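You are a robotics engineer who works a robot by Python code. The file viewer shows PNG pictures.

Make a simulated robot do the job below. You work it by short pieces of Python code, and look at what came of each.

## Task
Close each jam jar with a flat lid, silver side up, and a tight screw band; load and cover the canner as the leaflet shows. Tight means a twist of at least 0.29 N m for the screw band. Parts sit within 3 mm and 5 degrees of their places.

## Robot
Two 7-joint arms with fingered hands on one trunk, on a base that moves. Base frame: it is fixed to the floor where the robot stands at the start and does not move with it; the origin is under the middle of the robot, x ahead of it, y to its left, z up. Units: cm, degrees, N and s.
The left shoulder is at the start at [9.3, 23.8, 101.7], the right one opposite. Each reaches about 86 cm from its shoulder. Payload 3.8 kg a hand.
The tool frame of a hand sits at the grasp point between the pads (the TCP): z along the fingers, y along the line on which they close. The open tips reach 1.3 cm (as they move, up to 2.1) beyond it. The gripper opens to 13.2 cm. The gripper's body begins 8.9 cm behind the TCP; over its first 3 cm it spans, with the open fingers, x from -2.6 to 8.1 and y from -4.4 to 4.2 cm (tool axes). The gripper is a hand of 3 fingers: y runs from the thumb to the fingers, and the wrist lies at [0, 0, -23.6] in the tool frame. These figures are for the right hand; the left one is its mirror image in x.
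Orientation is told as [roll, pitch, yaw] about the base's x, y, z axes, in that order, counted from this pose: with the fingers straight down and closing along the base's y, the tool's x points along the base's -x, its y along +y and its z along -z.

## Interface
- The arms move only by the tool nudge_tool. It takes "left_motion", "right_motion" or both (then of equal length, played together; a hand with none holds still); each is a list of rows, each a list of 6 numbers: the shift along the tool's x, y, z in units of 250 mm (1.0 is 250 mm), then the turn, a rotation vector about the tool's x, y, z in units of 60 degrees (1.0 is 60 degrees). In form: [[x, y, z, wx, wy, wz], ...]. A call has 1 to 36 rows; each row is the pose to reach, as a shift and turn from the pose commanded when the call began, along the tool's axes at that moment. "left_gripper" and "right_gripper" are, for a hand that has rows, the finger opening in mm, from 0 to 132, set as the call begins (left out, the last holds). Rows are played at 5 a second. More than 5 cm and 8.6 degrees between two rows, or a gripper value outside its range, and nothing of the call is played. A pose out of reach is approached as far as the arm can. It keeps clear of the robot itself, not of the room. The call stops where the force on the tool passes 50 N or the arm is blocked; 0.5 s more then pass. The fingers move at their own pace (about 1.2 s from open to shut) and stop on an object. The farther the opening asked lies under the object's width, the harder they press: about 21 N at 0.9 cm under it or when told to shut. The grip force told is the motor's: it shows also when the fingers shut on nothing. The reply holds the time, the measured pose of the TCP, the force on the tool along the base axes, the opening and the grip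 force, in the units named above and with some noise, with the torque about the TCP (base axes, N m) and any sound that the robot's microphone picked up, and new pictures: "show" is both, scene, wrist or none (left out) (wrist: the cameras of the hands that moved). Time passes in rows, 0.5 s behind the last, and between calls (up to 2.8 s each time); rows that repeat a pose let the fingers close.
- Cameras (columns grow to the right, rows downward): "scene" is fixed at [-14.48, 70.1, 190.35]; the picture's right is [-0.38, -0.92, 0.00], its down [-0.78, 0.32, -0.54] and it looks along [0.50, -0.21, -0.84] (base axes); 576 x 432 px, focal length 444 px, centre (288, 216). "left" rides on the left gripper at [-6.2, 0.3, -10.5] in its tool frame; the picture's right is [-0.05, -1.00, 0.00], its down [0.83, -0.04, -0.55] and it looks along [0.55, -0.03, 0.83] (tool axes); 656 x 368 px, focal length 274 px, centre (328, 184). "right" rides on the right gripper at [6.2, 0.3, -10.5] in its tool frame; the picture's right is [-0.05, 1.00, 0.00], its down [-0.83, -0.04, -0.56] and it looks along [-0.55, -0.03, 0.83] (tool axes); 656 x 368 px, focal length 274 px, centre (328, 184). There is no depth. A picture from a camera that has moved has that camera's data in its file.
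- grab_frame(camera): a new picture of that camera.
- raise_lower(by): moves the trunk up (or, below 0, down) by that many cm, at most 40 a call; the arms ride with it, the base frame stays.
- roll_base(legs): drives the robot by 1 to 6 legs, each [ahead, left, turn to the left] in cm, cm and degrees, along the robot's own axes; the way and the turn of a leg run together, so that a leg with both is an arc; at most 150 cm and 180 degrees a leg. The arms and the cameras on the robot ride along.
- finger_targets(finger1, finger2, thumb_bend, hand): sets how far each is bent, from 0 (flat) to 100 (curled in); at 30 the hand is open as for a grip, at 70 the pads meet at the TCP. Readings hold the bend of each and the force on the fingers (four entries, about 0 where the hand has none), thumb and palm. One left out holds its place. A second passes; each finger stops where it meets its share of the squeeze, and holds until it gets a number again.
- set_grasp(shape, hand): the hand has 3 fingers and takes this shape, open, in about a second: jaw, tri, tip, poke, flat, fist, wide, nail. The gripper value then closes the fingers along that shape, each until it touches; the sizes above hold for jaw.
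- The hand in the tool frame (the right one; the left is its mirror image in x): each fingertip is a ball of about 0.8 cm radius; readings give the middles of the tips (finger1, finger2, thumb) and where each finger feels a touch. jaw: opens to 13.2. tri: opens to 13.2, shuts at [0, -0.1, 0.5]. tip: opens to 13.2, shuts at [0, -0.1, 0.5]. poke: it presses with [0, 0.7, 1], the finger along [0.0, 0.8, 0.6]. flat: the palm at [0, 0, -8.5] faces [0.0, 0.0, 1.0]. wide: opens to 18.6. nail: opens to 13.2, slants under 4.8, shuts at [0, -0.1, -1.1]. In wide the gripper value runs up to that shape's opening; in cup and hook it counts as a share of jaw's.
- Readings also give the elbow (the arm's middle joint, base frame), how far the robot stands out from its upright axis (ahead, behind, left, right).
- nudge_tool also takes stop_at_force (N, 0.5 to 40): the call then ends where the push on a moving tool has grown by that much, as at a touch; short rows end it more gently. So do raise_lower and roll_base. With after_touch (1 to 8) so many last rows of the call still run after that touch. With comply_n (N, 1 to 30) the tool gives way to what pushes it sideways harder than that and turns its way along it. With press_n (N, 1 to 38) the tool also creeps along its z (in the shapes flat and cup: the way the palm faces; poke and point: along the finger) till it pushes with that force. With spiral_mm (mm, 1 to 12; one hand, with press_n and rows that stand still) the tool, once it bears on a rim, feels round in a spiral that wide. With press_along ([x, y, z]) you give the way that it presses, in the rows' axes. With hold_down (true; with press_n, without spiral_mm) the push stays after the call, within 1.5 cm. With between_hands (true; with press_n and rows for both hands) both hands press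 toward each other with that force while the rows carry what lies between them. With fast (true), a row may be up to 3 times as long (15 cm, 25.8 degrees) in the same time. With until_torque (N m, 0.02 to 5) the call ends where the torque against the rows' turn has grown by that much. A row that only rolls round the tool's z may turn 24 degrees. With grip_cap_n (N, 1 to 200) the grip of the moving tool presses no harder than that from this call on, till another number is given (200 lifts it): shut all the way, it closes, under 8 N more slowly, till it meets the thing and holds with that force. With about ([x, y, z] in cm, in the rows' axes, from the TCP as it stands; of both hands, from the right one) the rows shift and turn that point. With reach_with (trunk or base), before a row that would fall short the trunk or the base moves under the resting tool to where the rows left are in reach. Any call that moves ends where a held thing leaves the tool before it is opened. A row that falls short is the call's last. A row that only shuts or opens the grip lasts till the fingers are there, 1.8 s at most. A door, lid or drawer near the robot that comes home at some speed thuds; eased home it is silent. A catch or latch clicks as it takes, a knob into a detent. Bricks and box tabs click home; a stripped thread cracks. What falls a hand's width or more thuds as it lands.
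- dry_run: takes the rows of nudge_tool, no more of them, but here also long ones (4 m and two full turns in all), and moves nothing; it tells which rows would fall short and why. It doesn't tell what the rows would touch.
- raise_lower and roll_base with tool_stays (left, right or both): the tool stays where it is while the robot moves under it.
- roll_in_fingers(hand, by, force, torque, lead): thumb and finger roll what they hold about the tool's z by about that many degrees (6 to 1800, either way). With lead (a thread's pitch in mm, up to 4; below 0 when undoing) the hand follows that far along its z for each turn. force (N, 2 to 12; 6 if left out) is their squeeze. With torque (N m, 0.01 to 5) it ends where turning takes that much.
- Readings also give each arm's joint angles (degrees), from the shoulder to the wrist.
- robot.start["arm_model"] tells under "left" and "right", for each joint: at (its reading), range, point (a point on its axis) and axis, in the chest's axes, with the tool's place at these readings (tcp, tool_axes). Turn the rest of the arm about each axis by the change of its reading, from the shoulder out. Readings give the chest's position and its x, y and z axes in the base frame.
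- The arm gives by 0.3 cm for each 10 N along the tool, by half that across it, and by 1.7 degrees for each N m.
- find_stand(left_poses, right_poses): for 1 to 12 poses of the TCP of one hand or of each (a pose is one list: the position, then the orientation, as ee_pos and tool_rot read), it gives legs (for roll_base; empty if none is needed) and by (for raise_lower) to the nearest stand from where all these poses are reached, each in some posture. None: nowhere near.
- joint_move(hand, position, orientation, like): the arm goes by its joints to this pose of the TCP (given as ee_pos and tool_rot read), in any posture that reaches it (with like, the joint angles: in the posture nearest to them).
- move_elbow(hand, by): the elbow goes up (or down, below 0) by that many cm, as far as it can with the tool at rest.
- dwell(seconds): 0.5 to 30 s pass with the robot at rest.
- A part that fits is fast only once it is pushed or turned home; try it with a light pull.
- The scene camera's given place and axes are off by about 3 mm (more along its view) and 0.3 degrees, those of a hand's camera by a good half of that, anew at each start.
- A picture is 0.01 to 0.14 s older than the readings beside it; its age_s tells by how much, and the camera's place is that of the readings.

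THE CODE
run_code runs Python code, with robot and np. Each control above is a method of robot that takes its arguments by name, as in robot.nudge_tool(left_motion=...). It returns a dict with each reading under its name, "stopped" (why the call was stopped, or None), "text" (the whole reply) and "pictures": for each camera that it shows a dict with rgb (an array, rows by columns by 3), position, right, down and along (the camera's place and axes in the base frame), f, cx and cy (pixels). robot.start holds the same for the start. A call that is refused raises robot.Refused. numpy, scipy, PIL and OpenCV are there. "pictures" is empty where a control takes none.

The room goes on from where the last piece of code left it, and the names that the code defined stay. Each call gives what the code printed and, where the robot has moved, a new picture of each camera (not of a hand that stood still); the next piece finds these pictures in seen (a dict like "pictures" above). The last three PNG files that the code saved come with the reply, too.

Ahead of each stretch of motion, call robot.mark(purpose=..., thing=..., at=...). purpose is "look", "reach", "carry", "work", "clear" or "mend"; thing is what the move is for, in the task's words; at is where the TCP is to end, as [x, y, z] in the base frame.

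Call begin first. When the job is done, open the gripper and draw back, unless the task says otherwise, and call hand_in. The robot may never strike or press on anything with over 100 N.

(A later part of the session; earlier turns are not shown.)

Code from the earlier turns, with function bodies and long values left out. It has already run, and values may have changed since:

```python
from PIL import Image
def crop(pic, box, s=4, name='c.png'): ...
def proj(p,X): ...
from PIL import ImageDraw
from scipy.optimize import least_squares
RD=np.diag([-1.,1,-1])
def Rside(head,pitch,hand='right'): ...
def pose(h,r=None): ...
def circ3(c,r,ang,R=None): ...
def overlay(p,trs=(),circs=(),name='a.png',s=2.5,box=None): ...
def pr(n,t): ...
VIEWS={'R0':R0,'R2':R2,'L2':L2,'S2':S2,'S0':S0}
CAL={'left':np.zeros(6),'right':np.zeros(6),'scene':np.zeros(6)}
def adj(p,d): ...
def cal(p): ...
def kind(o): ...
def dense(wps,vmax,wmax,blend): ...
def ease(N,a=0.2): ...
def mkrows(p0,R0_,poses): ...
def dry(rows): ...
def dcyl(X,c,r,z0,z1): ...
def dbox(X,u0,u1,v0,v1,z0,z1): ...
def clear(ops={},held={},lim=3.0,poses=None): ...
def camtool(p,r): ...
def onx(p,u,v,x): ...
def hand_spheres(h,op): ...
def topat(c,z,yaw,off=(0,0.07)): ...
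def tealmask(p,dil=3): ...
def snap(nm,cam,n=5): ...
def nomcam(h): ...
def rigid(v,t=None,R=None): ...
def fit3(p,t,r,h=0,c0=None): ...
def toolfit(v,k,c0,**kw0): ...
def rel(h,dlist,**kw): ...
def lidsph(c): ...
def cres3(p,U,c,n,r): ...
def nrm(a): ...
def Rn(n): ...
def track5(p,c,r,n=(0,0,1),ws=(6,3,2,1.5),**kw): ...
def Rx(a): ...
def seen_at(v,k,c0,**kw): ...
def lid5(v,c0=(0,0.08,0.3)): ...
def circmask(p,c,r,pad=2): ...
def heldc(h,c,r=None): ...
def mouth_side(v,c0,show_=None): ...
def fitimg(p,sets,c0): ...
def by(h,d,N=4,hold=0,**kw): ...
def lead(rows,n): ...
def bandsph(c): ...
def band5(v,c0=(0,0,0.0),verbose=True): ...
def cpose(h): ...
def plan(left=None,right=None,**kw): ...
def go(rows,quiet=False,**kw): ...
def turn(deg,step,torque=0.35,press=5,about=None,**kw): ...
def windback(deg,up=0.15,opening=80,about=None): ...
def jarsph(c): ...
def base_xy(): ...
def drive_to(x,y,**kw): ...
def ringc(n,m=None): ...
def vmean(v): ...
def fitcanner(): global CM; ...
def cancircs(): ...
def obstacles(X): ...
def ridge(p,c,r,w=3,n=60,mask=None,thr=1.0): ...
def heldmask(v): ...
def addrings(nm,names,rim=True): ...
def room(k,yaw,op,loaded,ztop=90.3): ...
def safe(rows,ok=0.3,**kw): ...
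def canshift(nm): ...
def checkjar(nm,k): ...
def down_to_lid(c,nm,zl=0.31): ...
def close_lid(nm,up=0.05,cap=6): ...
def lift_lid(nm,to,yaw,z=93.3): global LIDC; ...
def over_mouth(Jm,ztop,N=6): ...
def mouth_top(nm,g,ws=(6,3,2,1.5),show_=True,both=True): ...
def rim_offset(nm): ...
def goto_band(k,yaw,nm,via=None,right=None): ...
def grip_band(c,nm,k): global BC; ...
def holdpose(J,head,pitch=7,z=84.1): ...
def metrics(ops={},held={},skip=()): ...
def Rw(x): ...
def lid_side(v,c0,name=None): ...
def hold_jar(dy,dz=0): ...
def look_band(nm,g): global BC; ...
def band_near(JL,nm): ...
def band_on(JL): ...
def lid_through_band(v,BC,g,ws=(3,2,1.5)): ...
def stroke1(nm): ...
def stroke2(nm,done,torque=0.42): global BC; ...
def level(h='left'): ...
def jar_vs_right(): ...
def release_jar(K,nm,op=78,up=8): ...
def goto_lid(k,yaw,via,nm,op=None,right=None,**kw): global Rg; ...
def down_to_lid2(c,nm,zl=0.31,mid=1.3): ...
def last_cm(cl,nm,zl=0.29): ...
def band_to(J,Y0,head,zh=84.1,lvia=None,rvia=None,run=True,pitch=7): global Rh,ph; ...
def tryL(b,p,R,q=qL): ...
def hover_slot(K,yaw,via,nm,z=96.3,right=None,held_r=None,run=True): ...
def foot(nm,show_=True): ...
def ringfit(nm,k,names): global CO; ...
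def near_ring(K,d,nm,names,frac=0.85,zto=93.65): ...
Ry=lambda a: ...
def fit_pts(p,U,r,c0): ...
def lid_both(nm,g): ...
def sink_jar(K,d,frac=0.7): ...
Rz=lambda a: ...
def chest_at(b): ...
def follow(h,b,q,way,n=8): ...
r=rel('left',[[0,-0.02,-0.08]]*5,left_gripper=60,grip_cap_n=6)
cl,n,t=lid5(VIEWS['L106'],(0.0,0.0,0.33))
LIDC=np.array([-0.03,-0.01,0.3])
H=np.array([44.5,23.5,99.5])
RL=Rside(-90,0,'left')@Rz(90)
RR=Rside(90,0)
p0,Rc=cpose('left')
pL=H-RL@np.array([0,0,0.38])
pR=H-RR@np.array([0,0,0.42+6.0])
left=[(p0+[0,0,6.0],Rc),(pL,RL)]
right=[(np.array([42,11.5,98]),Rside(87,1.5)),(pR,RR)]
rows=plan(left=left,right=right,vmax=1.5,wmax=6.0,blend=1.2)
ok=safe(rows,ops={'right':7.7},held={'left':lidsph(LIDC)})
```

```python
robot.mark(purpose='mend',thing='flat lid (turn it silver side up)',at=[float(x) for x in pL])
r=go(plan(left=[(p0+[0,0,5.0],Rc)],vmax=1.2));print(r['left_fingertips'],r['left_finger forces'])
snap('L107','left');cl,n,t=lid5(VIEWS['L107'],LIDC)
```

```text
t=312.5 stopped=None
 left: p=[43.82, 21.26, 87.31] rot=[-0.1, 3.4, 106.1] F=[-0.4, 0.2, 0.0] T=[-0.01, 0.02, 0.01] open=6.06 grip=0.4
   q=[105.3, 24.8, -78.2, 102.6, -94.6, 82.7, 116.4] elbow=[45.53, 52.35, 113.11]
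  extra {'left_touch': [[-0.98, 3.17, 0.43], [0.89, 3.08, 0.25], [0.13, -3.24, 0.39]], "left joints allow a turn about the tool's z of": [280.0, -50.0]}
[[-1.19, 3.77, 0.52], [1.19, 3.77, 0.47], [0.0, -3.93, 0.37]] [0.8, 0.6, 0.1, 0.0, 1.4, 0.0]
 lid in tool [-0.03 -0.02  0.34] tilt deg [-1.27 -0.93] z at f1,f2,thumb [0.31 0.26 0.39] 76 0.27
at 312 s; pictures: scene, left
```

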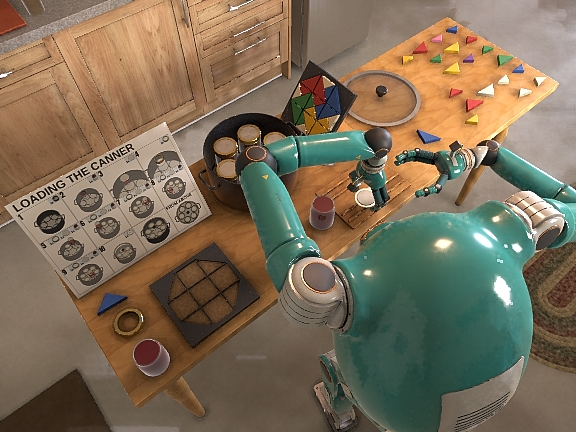

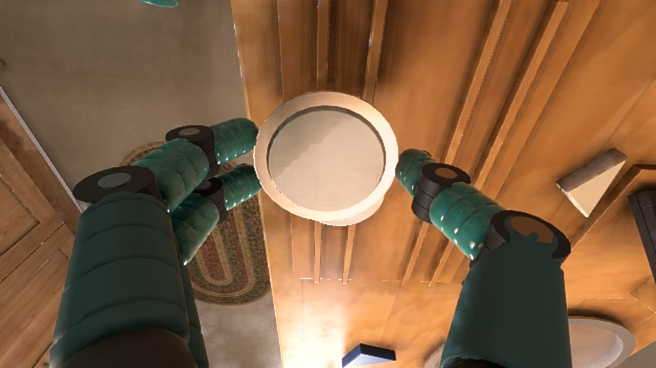

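```python
p0,Rc=cpose('left')
rows=plan(left=[(p0+[0,0,1.5],Rc),(pL,RL)],right=right,vmax=1.5,wmax=6.0,blend=1.2)
ok=safe(rows,ops={'right':7.7},held={'left':lidsph(LIDC)});print(ok,len(rows['left_motion']))
if ok:
    r=go(rows,right_gripper=77);print(r['left_fingertips'],r['left_finger forces'])
    snap('L108','left');cl,n,t=lid5(VIEWS['L108'],LIDC);snap('R108','right',8)
```

```text
clear left {}
 clear right {}
 hands apart 5.0 23
True 23
t=317.5 stopped=None
 left: p=[44.47, 23.71, 99.38] rot=[90.0, 0.3, 179.9] F=[-0.7, 0.0, 0.2] T=[-0.02, -0.03, 0.0] open=6.06 grip=0.7
   q=[48.7, 47.2, -40.9, 121.3, -61.7, 27.5, 120.4] elbow=[30.29, 73.2, 93.92]
 right: p=[44.39, 16.94, 99.61] rot=[171.8, 89.8, 82.3] F=[0.0, 0.0, 0.6] T=[0.03, 0.0, 0.01] open=7.66 grip=0.1
   q=[23.0, 55.9, -5.8, 115.5, 139.9, -60.2, 14.8] elbow=[18.26, -19.87, 94.33]
  extra {'left_touch': [[-1.02, 3.0, 0.39], [0.9, 3.2, 0.25], [0.06, -3.21, 0.43]], "left joints allow a turn about the tool's z of": [300.0, -170.0], "right joints allow a turn about the tool's z of": [180.0, -210.0]}
[[-1.19, 3.77, 0.52], [1.19, 3.77, 0.47], [0.0, -3.93, 0.37]] [0.7, 0.6, 0.0, 0.0, 1.3, 0.0]
 lid in tool [ 0.01 -0.02  0.57] tilt deg [-6.86 -3.18] z at f1,f2,thumb [0.52 0.27 0.75] 40 0.42
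at 317 s; pictures: scene, right, left
```

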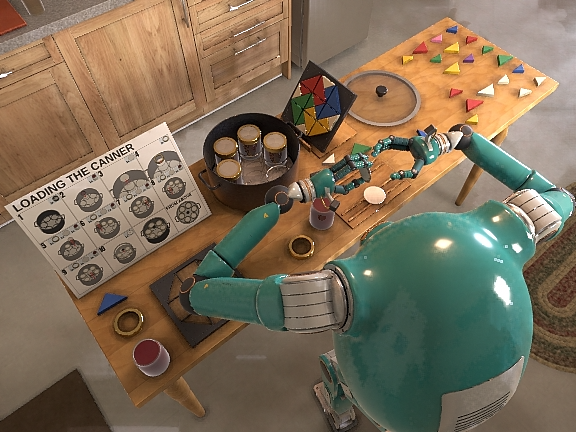

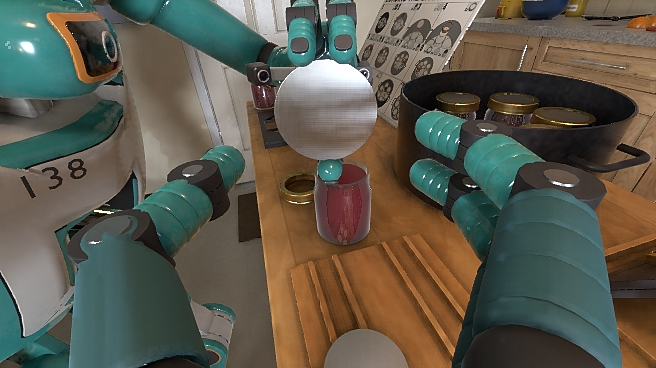

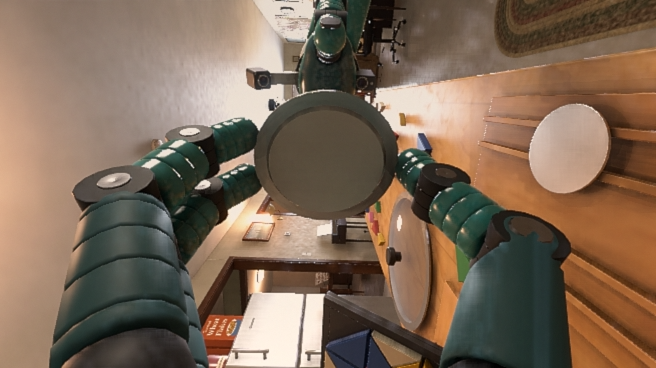

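```python
def lidg(v,c0,ws=(5,3,2,1.5),show_=None,box=None,r=3.255,**kw):
    p=rigid(v,np.zeros(3),RD);kw.setdefault('thr',5)
    t=track5(p,RD@np.array(c0,float),r,ws=ws,n=(0,0,1),**kw)
    c=RD@t['c'];n=RD@t['n_'];zf=lambda x,y:c[2]-(n[0]*(x-c[0])+n[1]*(y-c[1]))/n[2]
    print(' ',v['cam'],'lid in tool',c,'tilt',np.degrees(n[:2]),'z at f(-x),f(+x),thumb',np.array([zf(-1,3.15),zf(1,3.15),zf(0,-3.2)]),t['n'],round(t['rms'],2))
    if show_: overlay(p,[t],box=box or(230,40,430,240),s=5,name=show_)
    return c,n,t
tR,RRm=pose('right');g=RRm.T@(heldc('left',[0,0,0.47])-tR);print('expected',g)
cr,nr_,t=lidg(VIEWS['R108'],g,show_='b.png',box=(250,30,410,190))
cl,nl_,t=lidg(VIEWS['L108'],LIDC,ws=(3,2,1.5),show_='a.png',thr=3)
print('left normal in right tool',np.degrees((RRm.T@pose('left')[1]@nl_)[:2]))
```

```text
expected [-0.25  0.13  6.3 ]
  right lid in tool [-0.25 -0.06  6.6 ] tilt [0.95 0.94] z at f(-x),f(+x),thumb [6.64 6.67 6.55] 59 0.13
  left lid in tool [-0.04 -0.03  0.4 ] tilt [-2.15 -0.89] z at f(-x),f(+x),thumb [0.39 0.31 0.45] 68 0.4
left normal in right tool [-1.1  -1.54]
at 317 s; pictures: b.png, a.png
```

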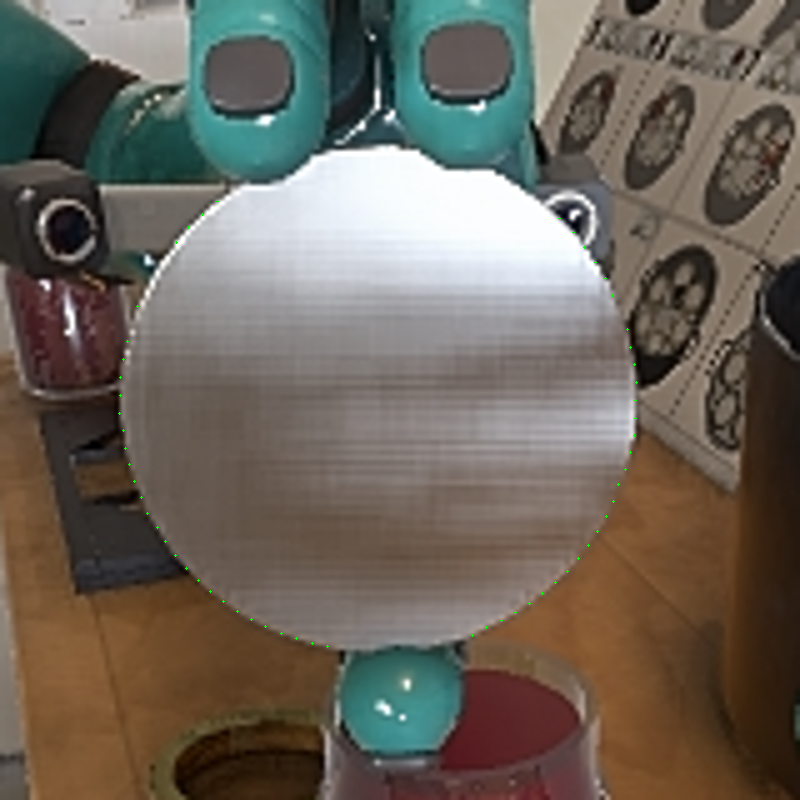

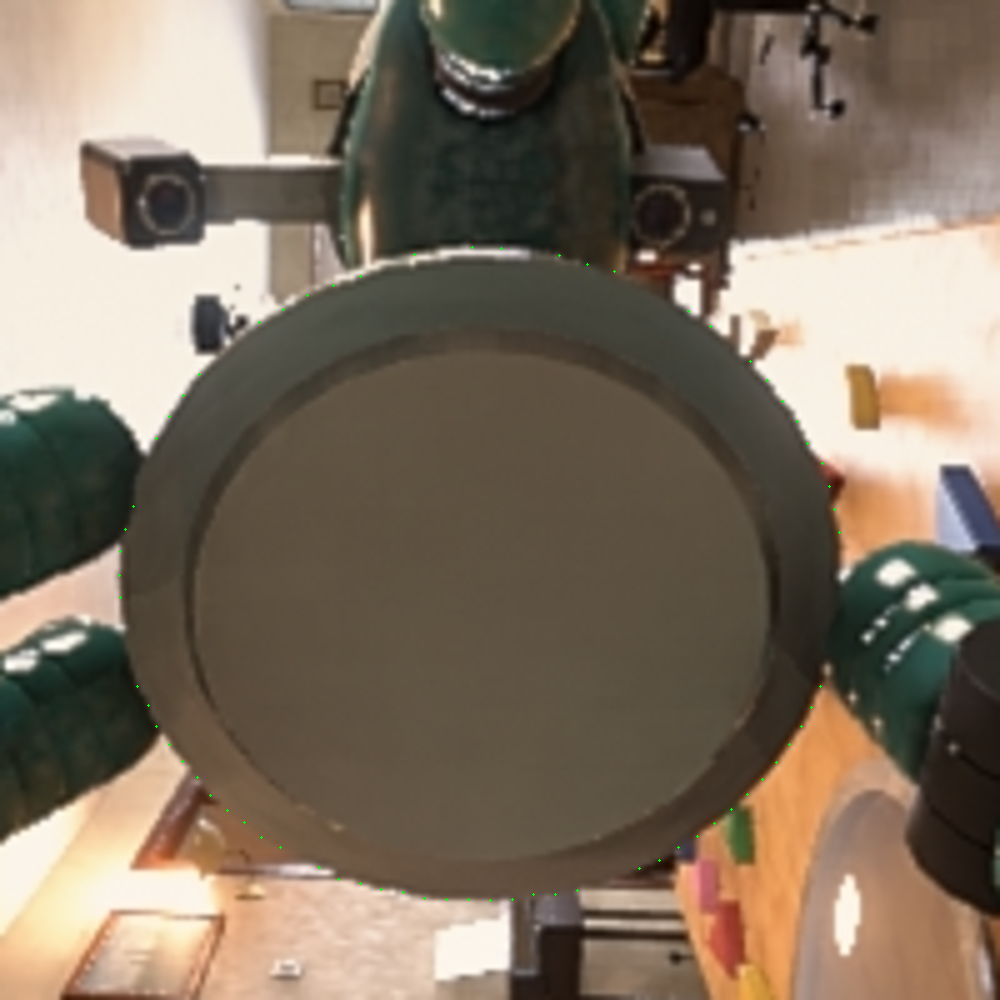

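```python
d=np.array([cr[0],cr[1]-0.0,cr[2]-1.55])
r=rel('right',[list(d*np.array([min(1,f*1.5),min(1,f*1.5),f])) for f in ease(6)]);print(r['right_fingertips'],r['left_finger forces'])
snap('R109','right',8);snap('L109','left',8)
cr,nr_,t=lidg(VIEWS['R109'],(0,0,1.5),show_='b.png',ws=(7,4,2,1.5))
tR,RRm=pose('right');print('expected',RRm.T@(heldc('left',[-0.04,-0.03,0.5])-tR))
crop(VIEWS['L109'],(220,0,440,300),s=4,name='a.png')
```

```text
t=319.2 stopped=None
 right: p=[44.27, 22.13, 99.41] rot=[177.4, 89.7, 87.9] F=[-0.1, -0.9, -0.2] T=[0.03, 0.01, -0.04] open=7.66 grip=0.0
   q=[27.8, 53.8, -13.4, 119.3, 134.7, -52.0, 18.0] elbow=[20.68, -18.43, 93.31]
  extra {'left_touch': [[-1.0, 3.14, 0.38], [0.88, 3.16, 0.28], [0.13, -3.13, 0.4]], "right joints allow a turn about the tool's z of": [180.0, -210.0]}
[[1.19, 4.57, 0.48], [-1.24, 4.56, 0.47], [0.06, -4.71, 0.38]] [0.7, 0.6, 0.0, 0.1, 1.2, 0.0]
  right lid in tool [-0.02  0.06  1.46] tilt [1.24 0.77] z at f(-x),f(+x),thumb [1.48 1.52 1.41] 61 0.24
expected [-0.02  0.16  1.09]
at 319 s; pictures: scene, right, b.png, a.png
```

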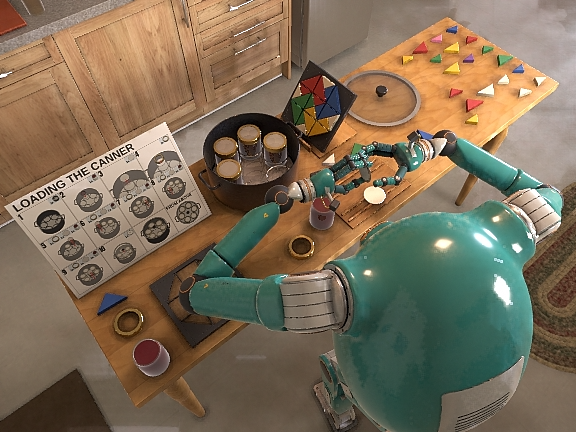

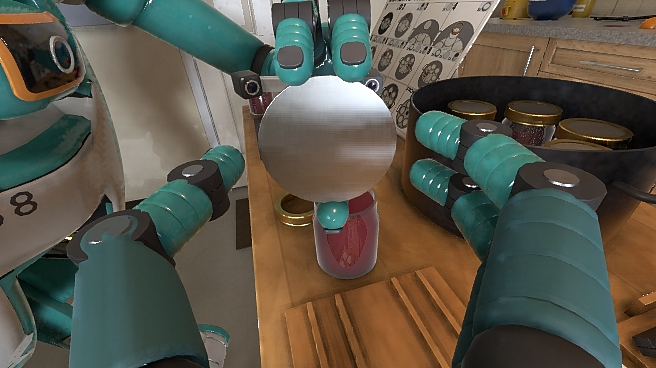

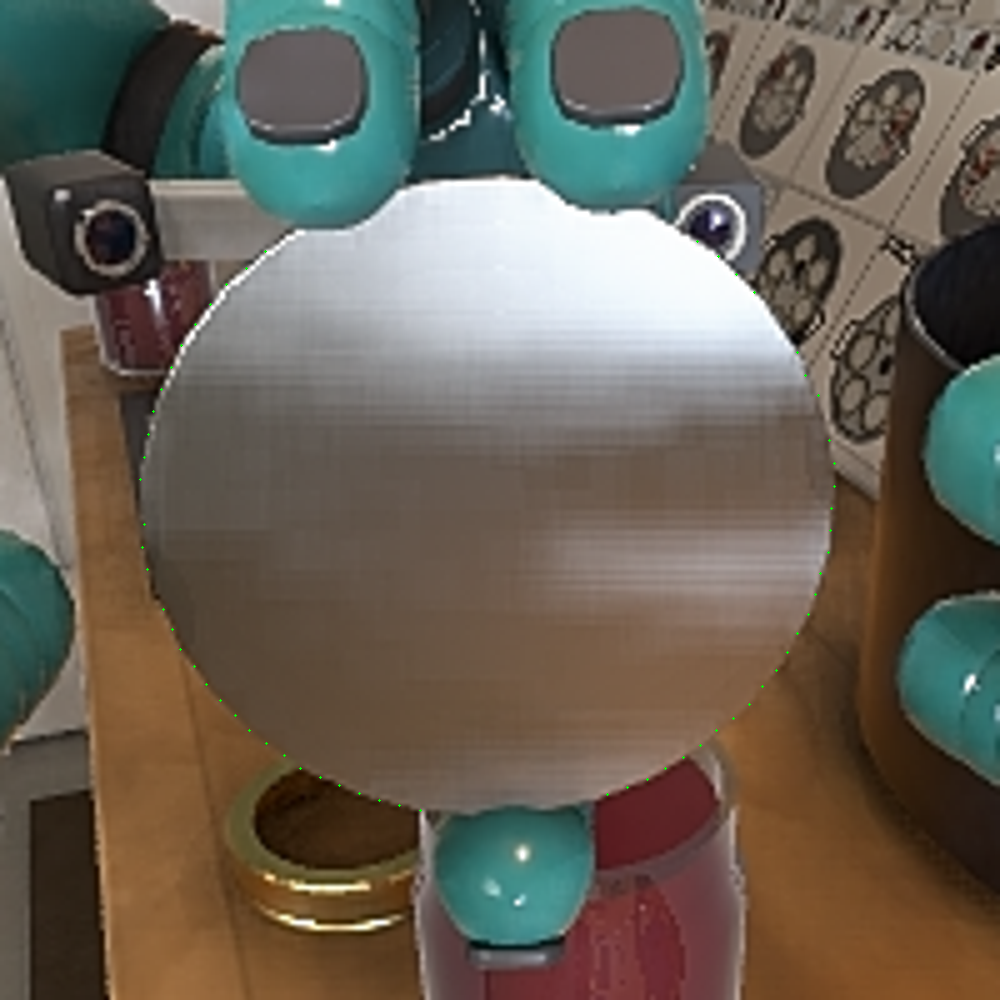

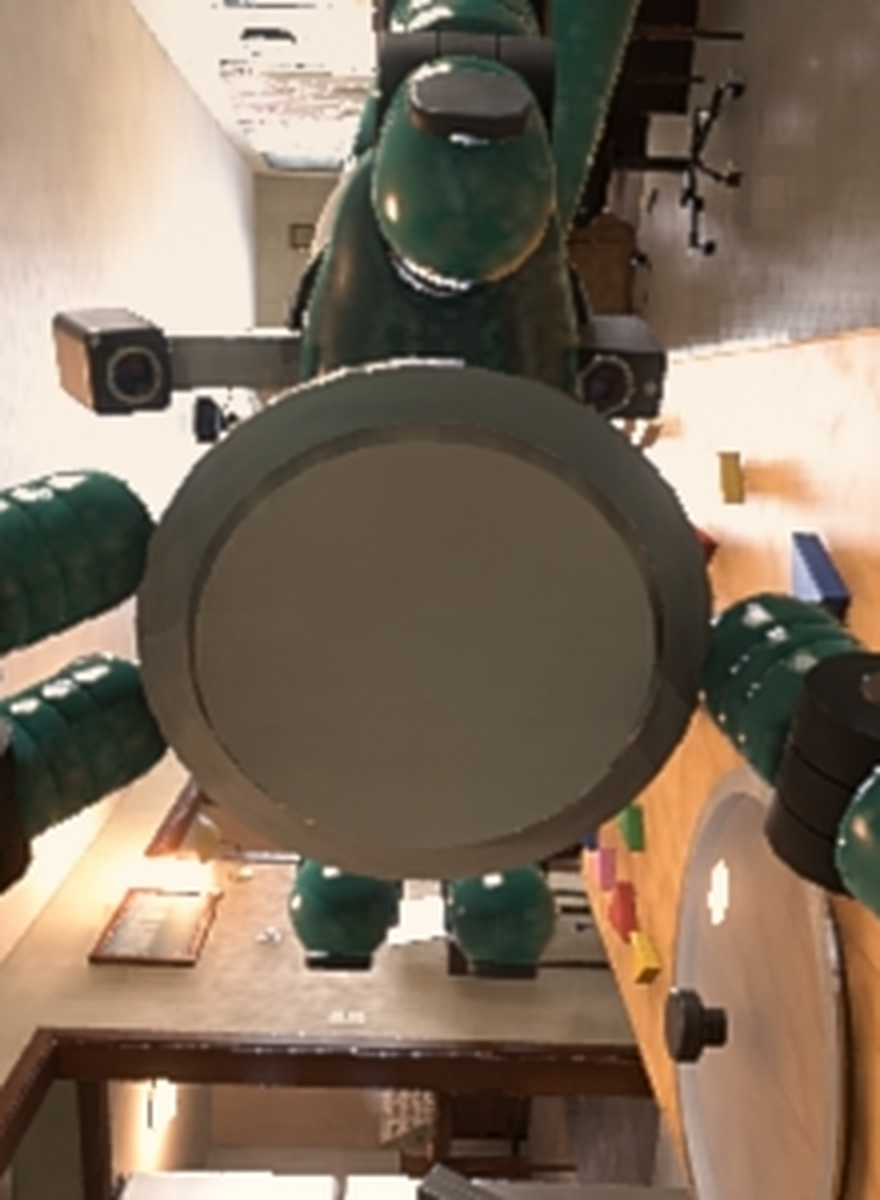

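```python
def draw_tips(nm,other,dzs,name,box,s=5):
    v=VIEWS[nm];p=rigid(v);t,R=pose(other,v['rd']);T=np.array(v['rd'][other+'_fingertips'])
    im=Image.fromarray(np.clip(p['rgb'],0,255).astype(np.uint8)).crop(box);im=im.resize((im.width*s,im.height*s),Image.BICUBIC);d=ImageDraw.Draw(im)
    own=np.array(v['rd'][v['cam']+'_fingertips']);to,Ro=pose(v['cam'],v['rd'])
    sets=[(t+(T+[0,0,dz])@R.T,col) for dz,col in dzs]+[(to+own@Ro.T,(255,255,0))]
    for X,col in sets:
        for x,rad in zip(X,(.8,.8,.85)):
            w=x-p['position'];D=np.linalg.norm(w);w/=D;a=np.cross(w,[.3,.5,.8]);a/=np.linalg.norm(a);b=np.cross(w,a)
            C=x+rad*np.outer(np.cos(np.arange(40)*np.pi/20),a)+rad*np.outer(np.sin(np.arange(40)*np.pi/20),b)
            for q in (proj(p,C)-box[:2])*s: d.ellipse([q[0]-1,q[1]-1,q[0]+1,q[1]+1],fill=col)
    im.save(name)
draw_tips('L109','right',[(0,(255,0,0)),(-0.37,(0,160,255))],'a.png',(200,0,460,260))
draw_tips('R109','left',[(0,(255,0,0)),(-0.37,(0,160,255))],'b.png',(190,20,490,250))
```

```text
at 319 s; pictures: a.png, b.png
```

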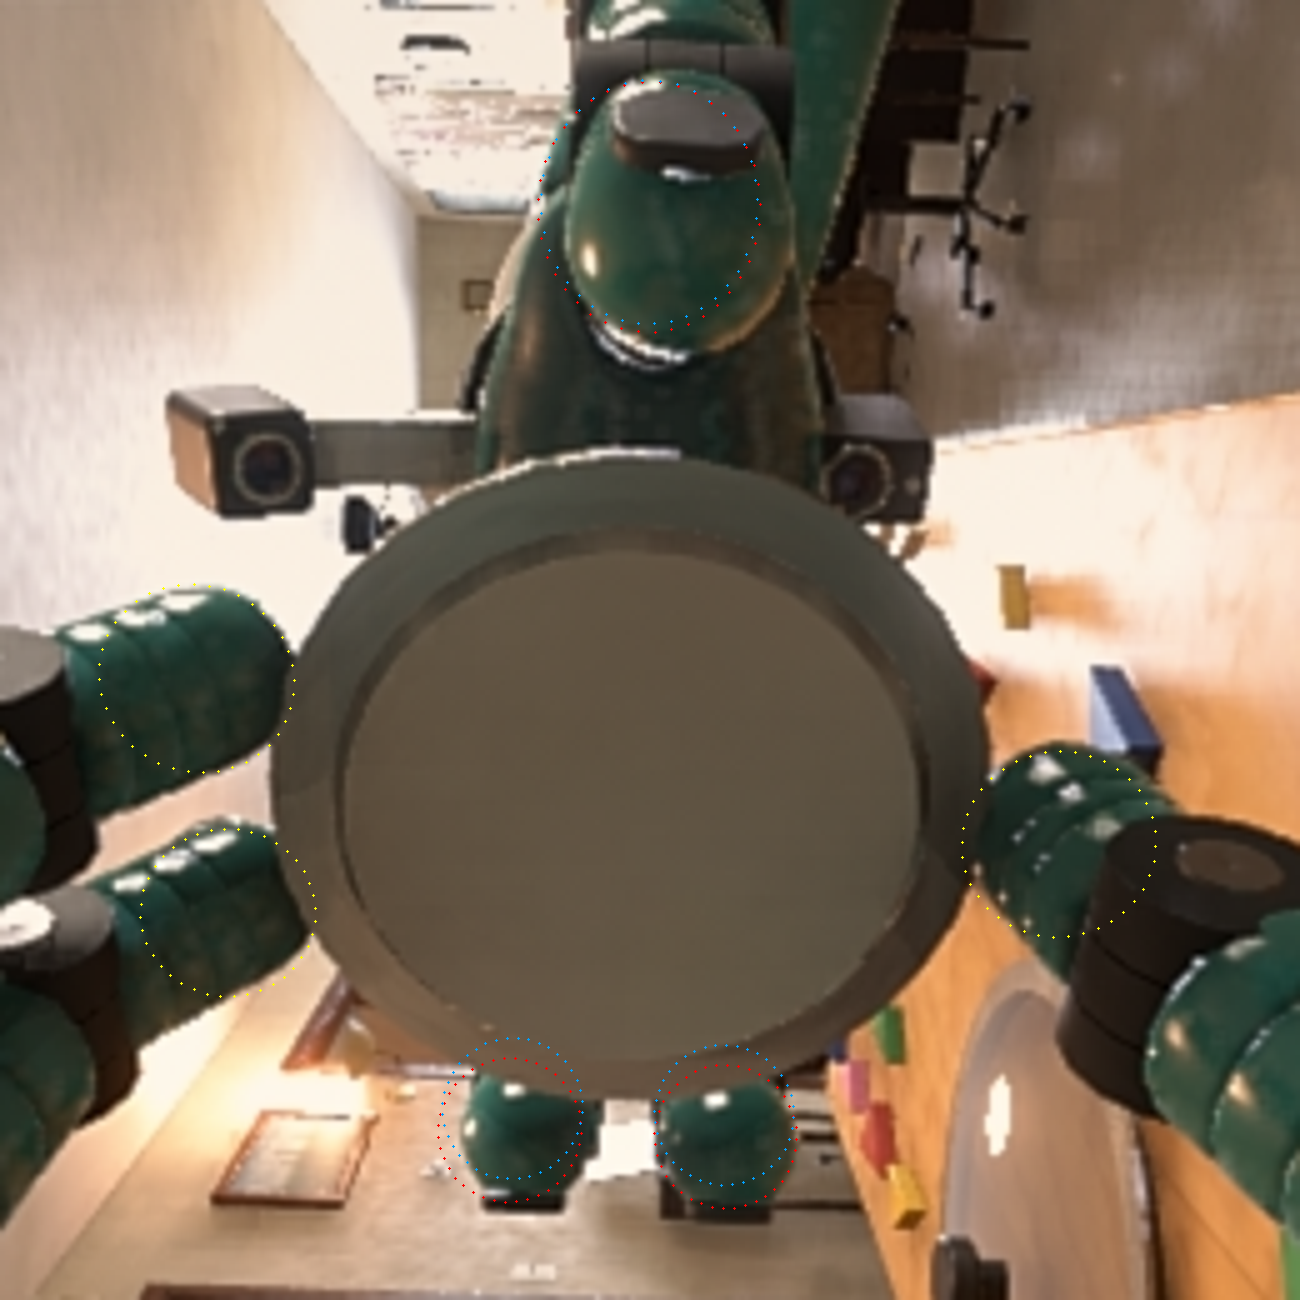

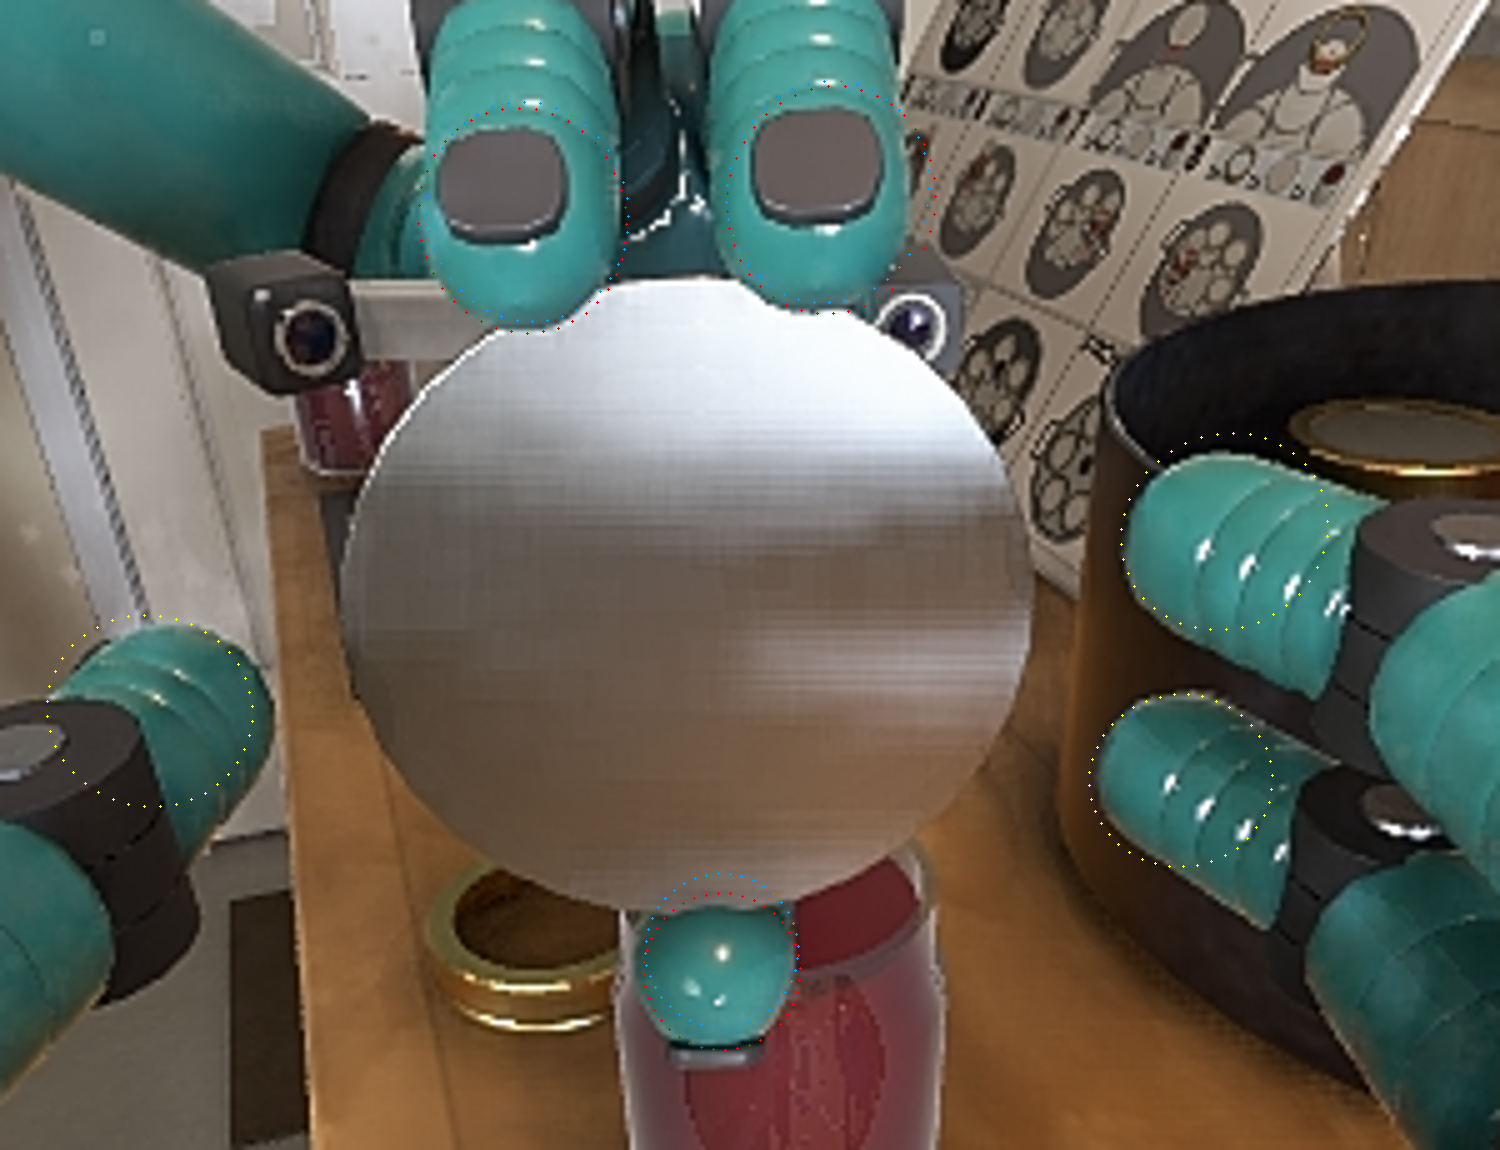

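```python
print(CAL)
for h in('left','right'):
    n=cal(nomcam(h));print(h,n['position'],n['along'],n['right'],n.get('f'),nomcam(h)['position'])
for nm,c in(('L58',[0.03,0.01,0.35]),('R109',cr)):
    v=VIEWS[nm];p=rigid(v,np.zeros(3),np.eye(3));C=proj(p,circ3(np.array(c),3.255,np.arange(720)*np.pi/360));print(nm,v['f'],C.min(0),C.max(0),C.max(0)-C.min(0))
A=VIEWS['L83']['rgb'][:, ::-1];B=VIEWS['R109']['rgb']
im=np.concatenate([A[90:240,170:490],B[90:240,170:490]],0);Image.fromarray(np.clip(im,0,255).astype(np.uint8)).resize((1600,1500),Image.BICUBIC).save('a.png')
print(VIEWS['L83']['rd']['left_opening'],VIEWS['R109']['rd']['right_opening'])
```

```text
{'left': array([ 0.06, -0.04, -0.  ,  0.08, -0.16,  0.14]), 'right': array([ 0.13,  0.19,  0.37, -0.12,  0.07,  0.18]), 'scene': array([-0.1 , -0.02,  0.18, -0.06,  0.32,  0.2 ])}
left [ -6.2    0.19 -10.49] [ 0.55 -0.03  0.83] [-0.05 -1.    0.  ] 274.4 [ -6.16   0.25 -10.51]
right [  5.79   0.36 -10.31] [-0.56 -0.03  0.83] [-0.05  1.   -0.  ] 274.4 [  6.16   0.25 -10.51]
L58 274.4 [253.14  93.41] [397.84 220.45] [144.7  127.04]
R109 274.4 [258.26  75.68] [396.9  202.26] [138.64 126.58]
7.67 7.66
at 319 s; pictures: a.png
```

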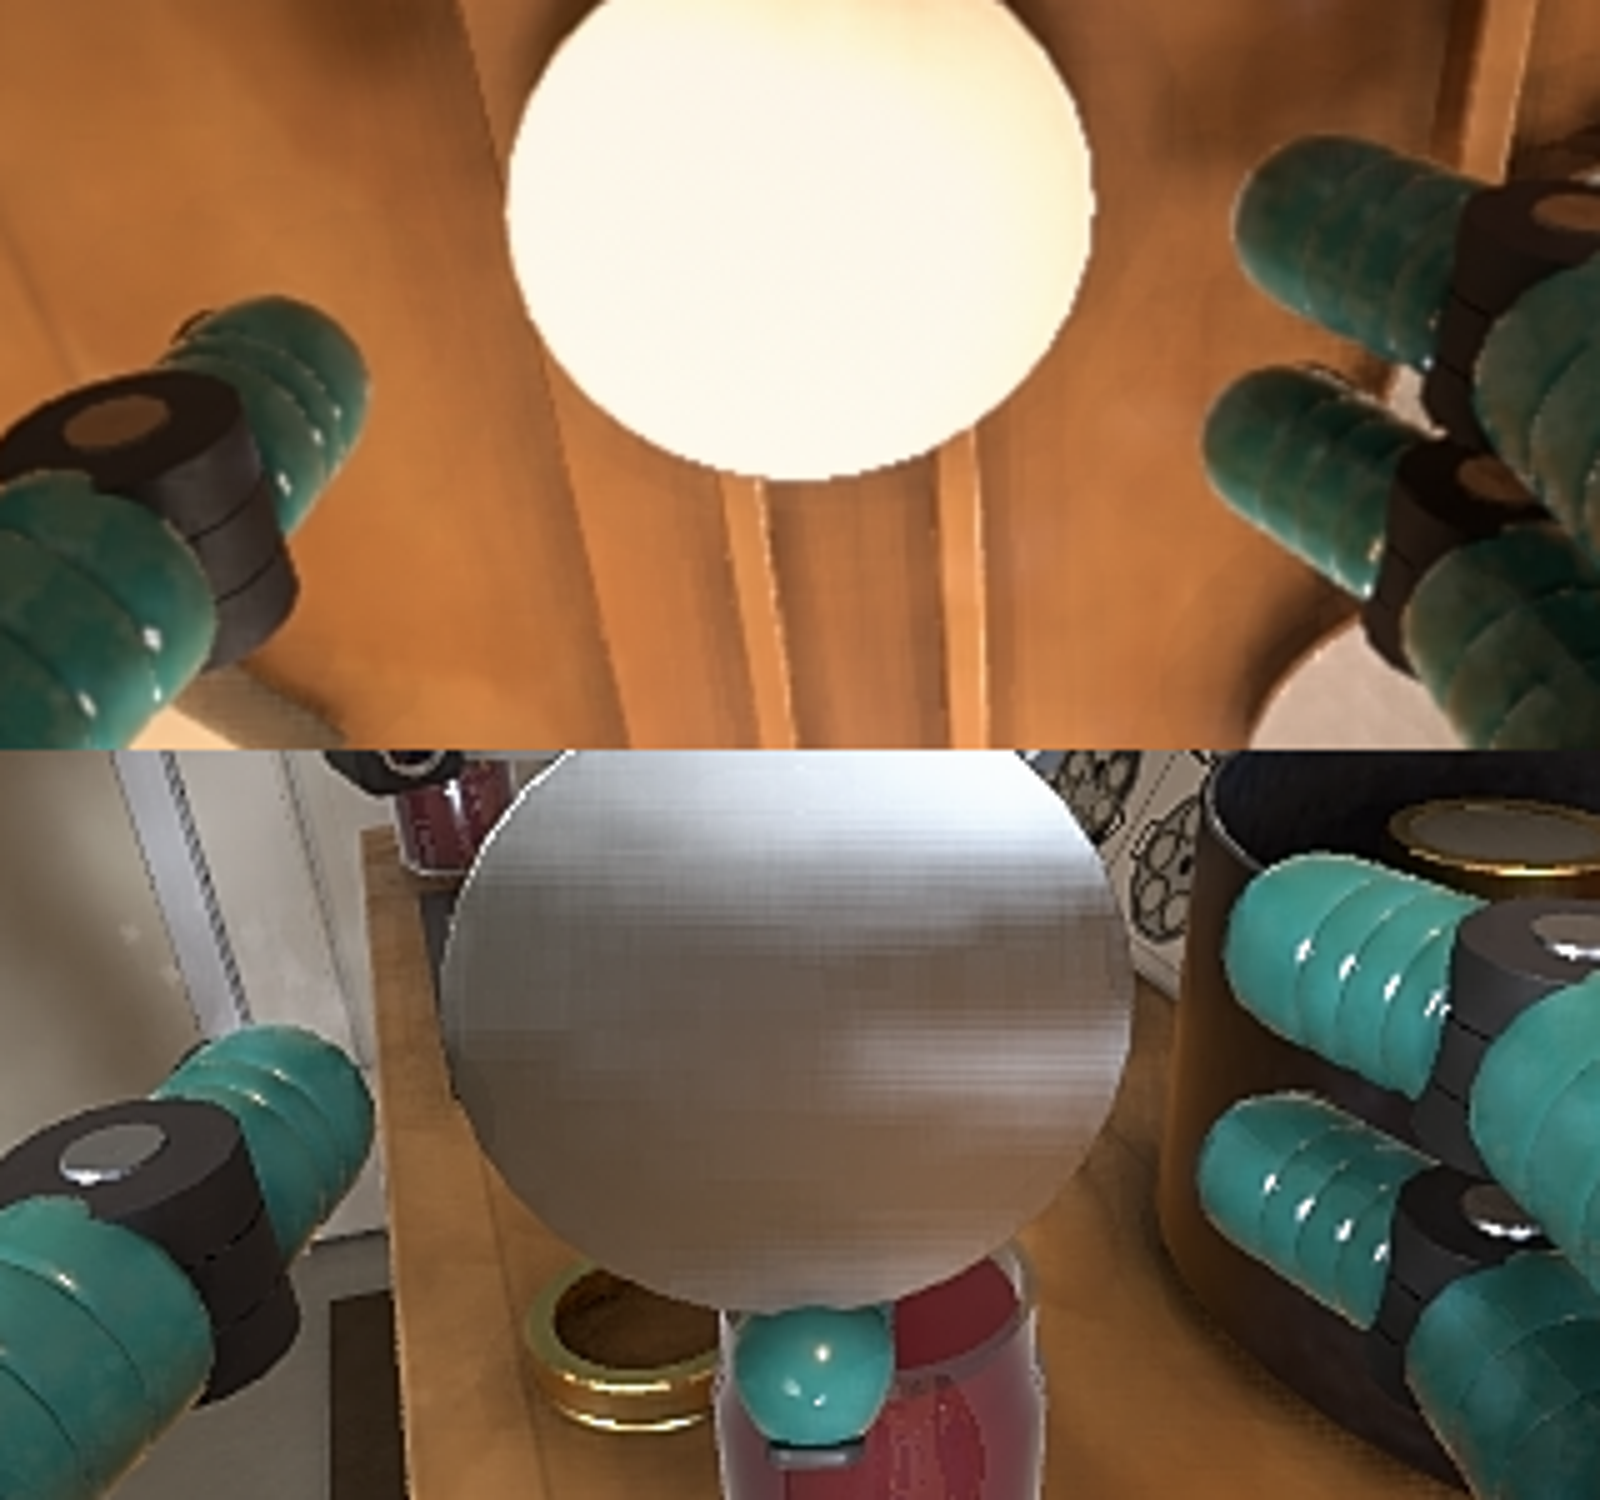

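```python
X=np.array([[0,-4.7,.42],[1.2,4.6,.5],[-1.2,4.6,.5],[0.95,-5.0,-1.45],[2.1,5.7,-1.37],[-0.3,5.7,-1.37]])
off=np.array([[.4,-3.6],[-1,-6.0],[-.2,-4.4],[-.6,-4.0],[-.4,-5.0],[1.6,-3.8]])
UL=proj(cal(nomcam('left')),X*[-1,1,1]);UL[:,0]=656-UL[:,0];tgt=UL+off
CAL_R_old=CAL['right'].copy()
f=lambda q:np.r_[((proj(adj(nomcam('right'),q),X)-tgt)/0.7).ravel(),(q[3:]-CAL_R_old[3:])/0.2,q[:3]/0.3]
s=least_squares(f,np.zeros(6));print(s.x.round(2),s.fun.round(1))
CAL['right']=s.x
for nm,g in(('R108',(0,0,6.3)),('R109',(0.1,0,1.1))):
    cr,nr_,t=lidg(VIEWS[nm],g,ws=(7,4,2,1.5))
    v=VIEWS[nm];tR,RRm=pose('right',v['rd']);print('   expected',RRm.T@(heldc('left',[-0.04,-0.03,0.5],v['rd'])-tR))
draw_tips('R109','left',[(0,(255,0,0)),(-0.37,(0,160,255))],'b.png',(190,20,490,250))
```

```text
[-0.03  0.08  0.01 -0.17  0.02  0.11] [-0.9  0.2  1.4  1.9  0.5  0.3  0.3  0.2  0.7 -0.8 -2.  -1.5 -0.2 -0.3 -0.4 -0.1  0.3  0. ]
  right lid in tool [ 0.04 -0.22  6.36] tilt [0.99 1.03] z at f(-x),f(+x),thumb [6.4  6.44 6.31] 59 0.13
   expected [-0.28  0.09  6.27]
  right lid in tool [ 0.27 -0.09  1.22] tilt [1.28 0.86] z at f(-x),f(+x),thumb [1.24 1.28 1.16] 61 0.24
   expected [-0.02  0.16  1.09]
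at 319 s; pictures: b.png
```

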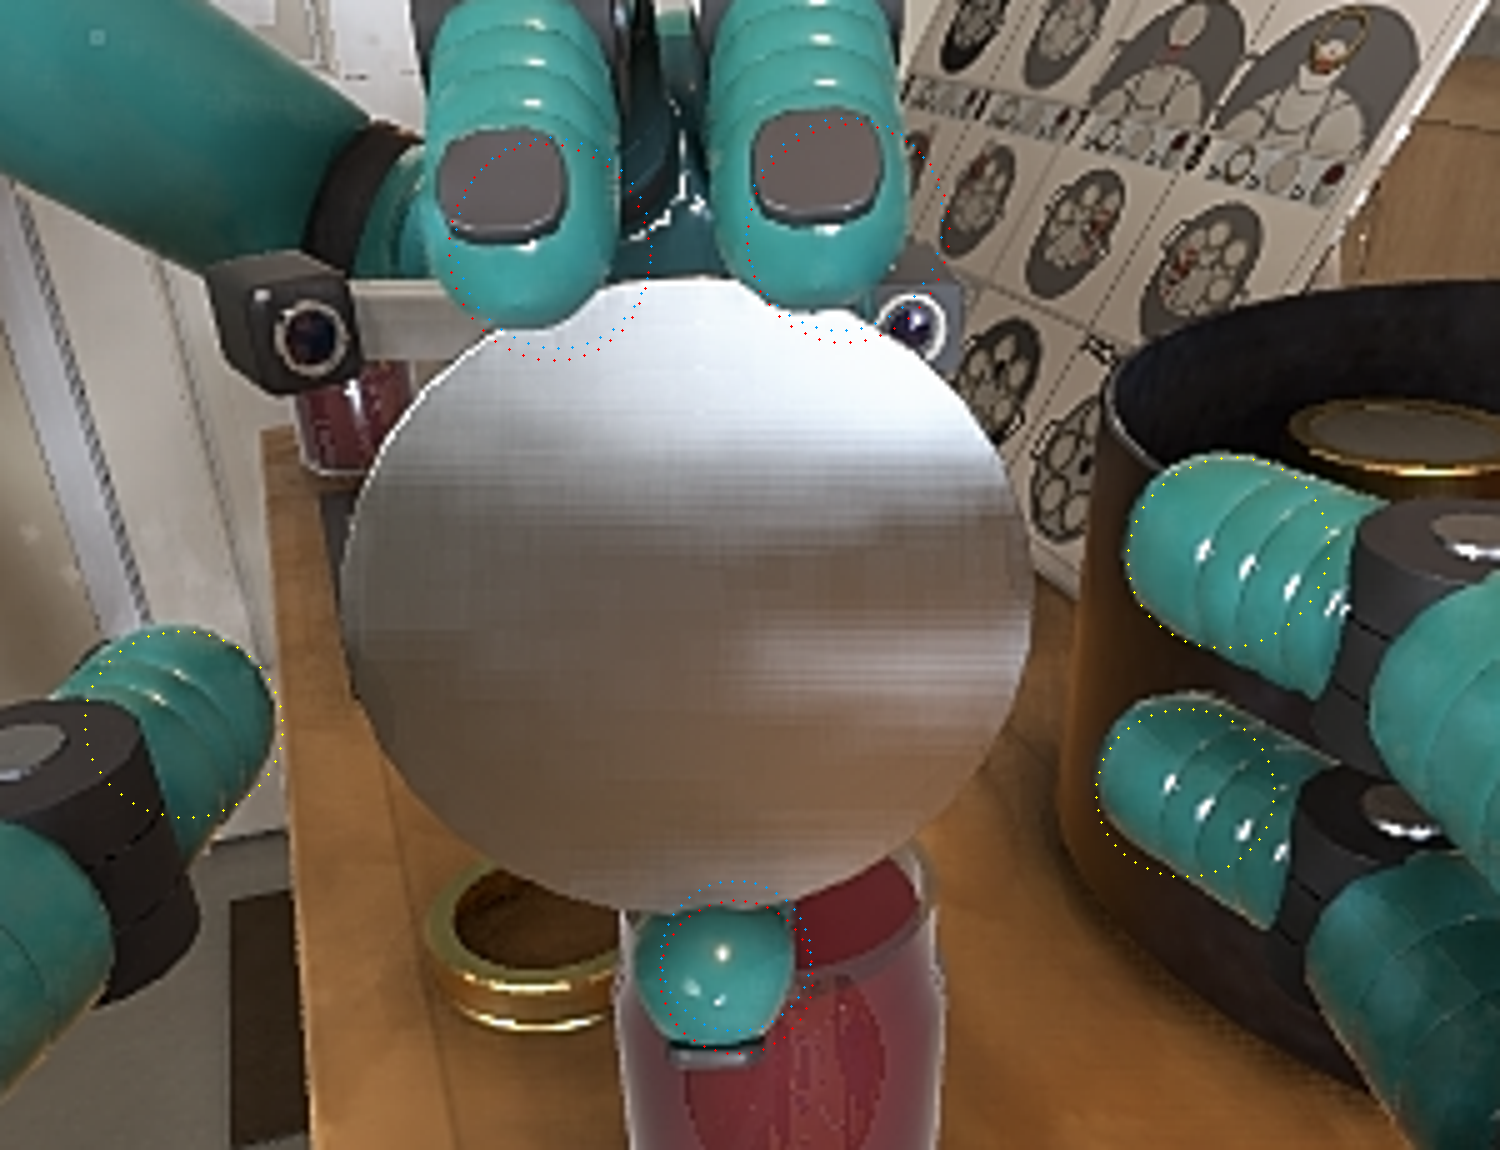

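```python
d=np.array([cr[0],cr[1],cr[2]-0.33])
r=rel('right',[list(d*np.array([min(1,f*2),min(1,f*2),f])) for f in(0.35,0.75,1)]);print(r['right_fingertips'],r['right_finger forces'],r['left_finger forces'])
snap('R110','right',8);snap('L110','left',8)
cr,nr_,t=lidg(VIEWS['R110'],(0,0,0.33),show_='b.png',ws=(5,3,2,1.5))
crop(VIEWS['L110'],(220,0,440,300),s=4,name='a.png')
```

```text
t=320.0 stopped=None
 right: p=[44.32, 22.95, 99.67] rot=[158.2, 89.7, 68.8] F=[0.4, 0.3, 0.2] T=[0.03, 0.0, 0.04] open=7.66 grip=0.0
   q=[29.0, 53.5, -14.5, 120.0, 133.7, -50.7, 19.2] elbow=[21.36, -18.26, 93.17]
  extra {'left_touch': [[-1.04, 3.12, 0.39], [0.91, 3.24, 0.32], [0.12, -3.19, 0.37]], "right joints allow a turn about the tool's z of": [180.0, -210.0]}
[[1.19, 4.57, 0.48], [-1.24, 4.56, 0.47], [0.06, -4.71, 0.38]] [0.0, 0.0, 0.1, 0.1, 0.1, 0.0] [0.7, 0.6, 0.0, 0.1, 1.3, 0.0]
  right lid in tool [-0.01 -0.08  0.36] tilt [1.23 0.55] z at f(-x),f(+x),thumb [0.37 0.42 0.33] 61 0.19
at 320 s; pictures: scene, right, b.png, a.png
```

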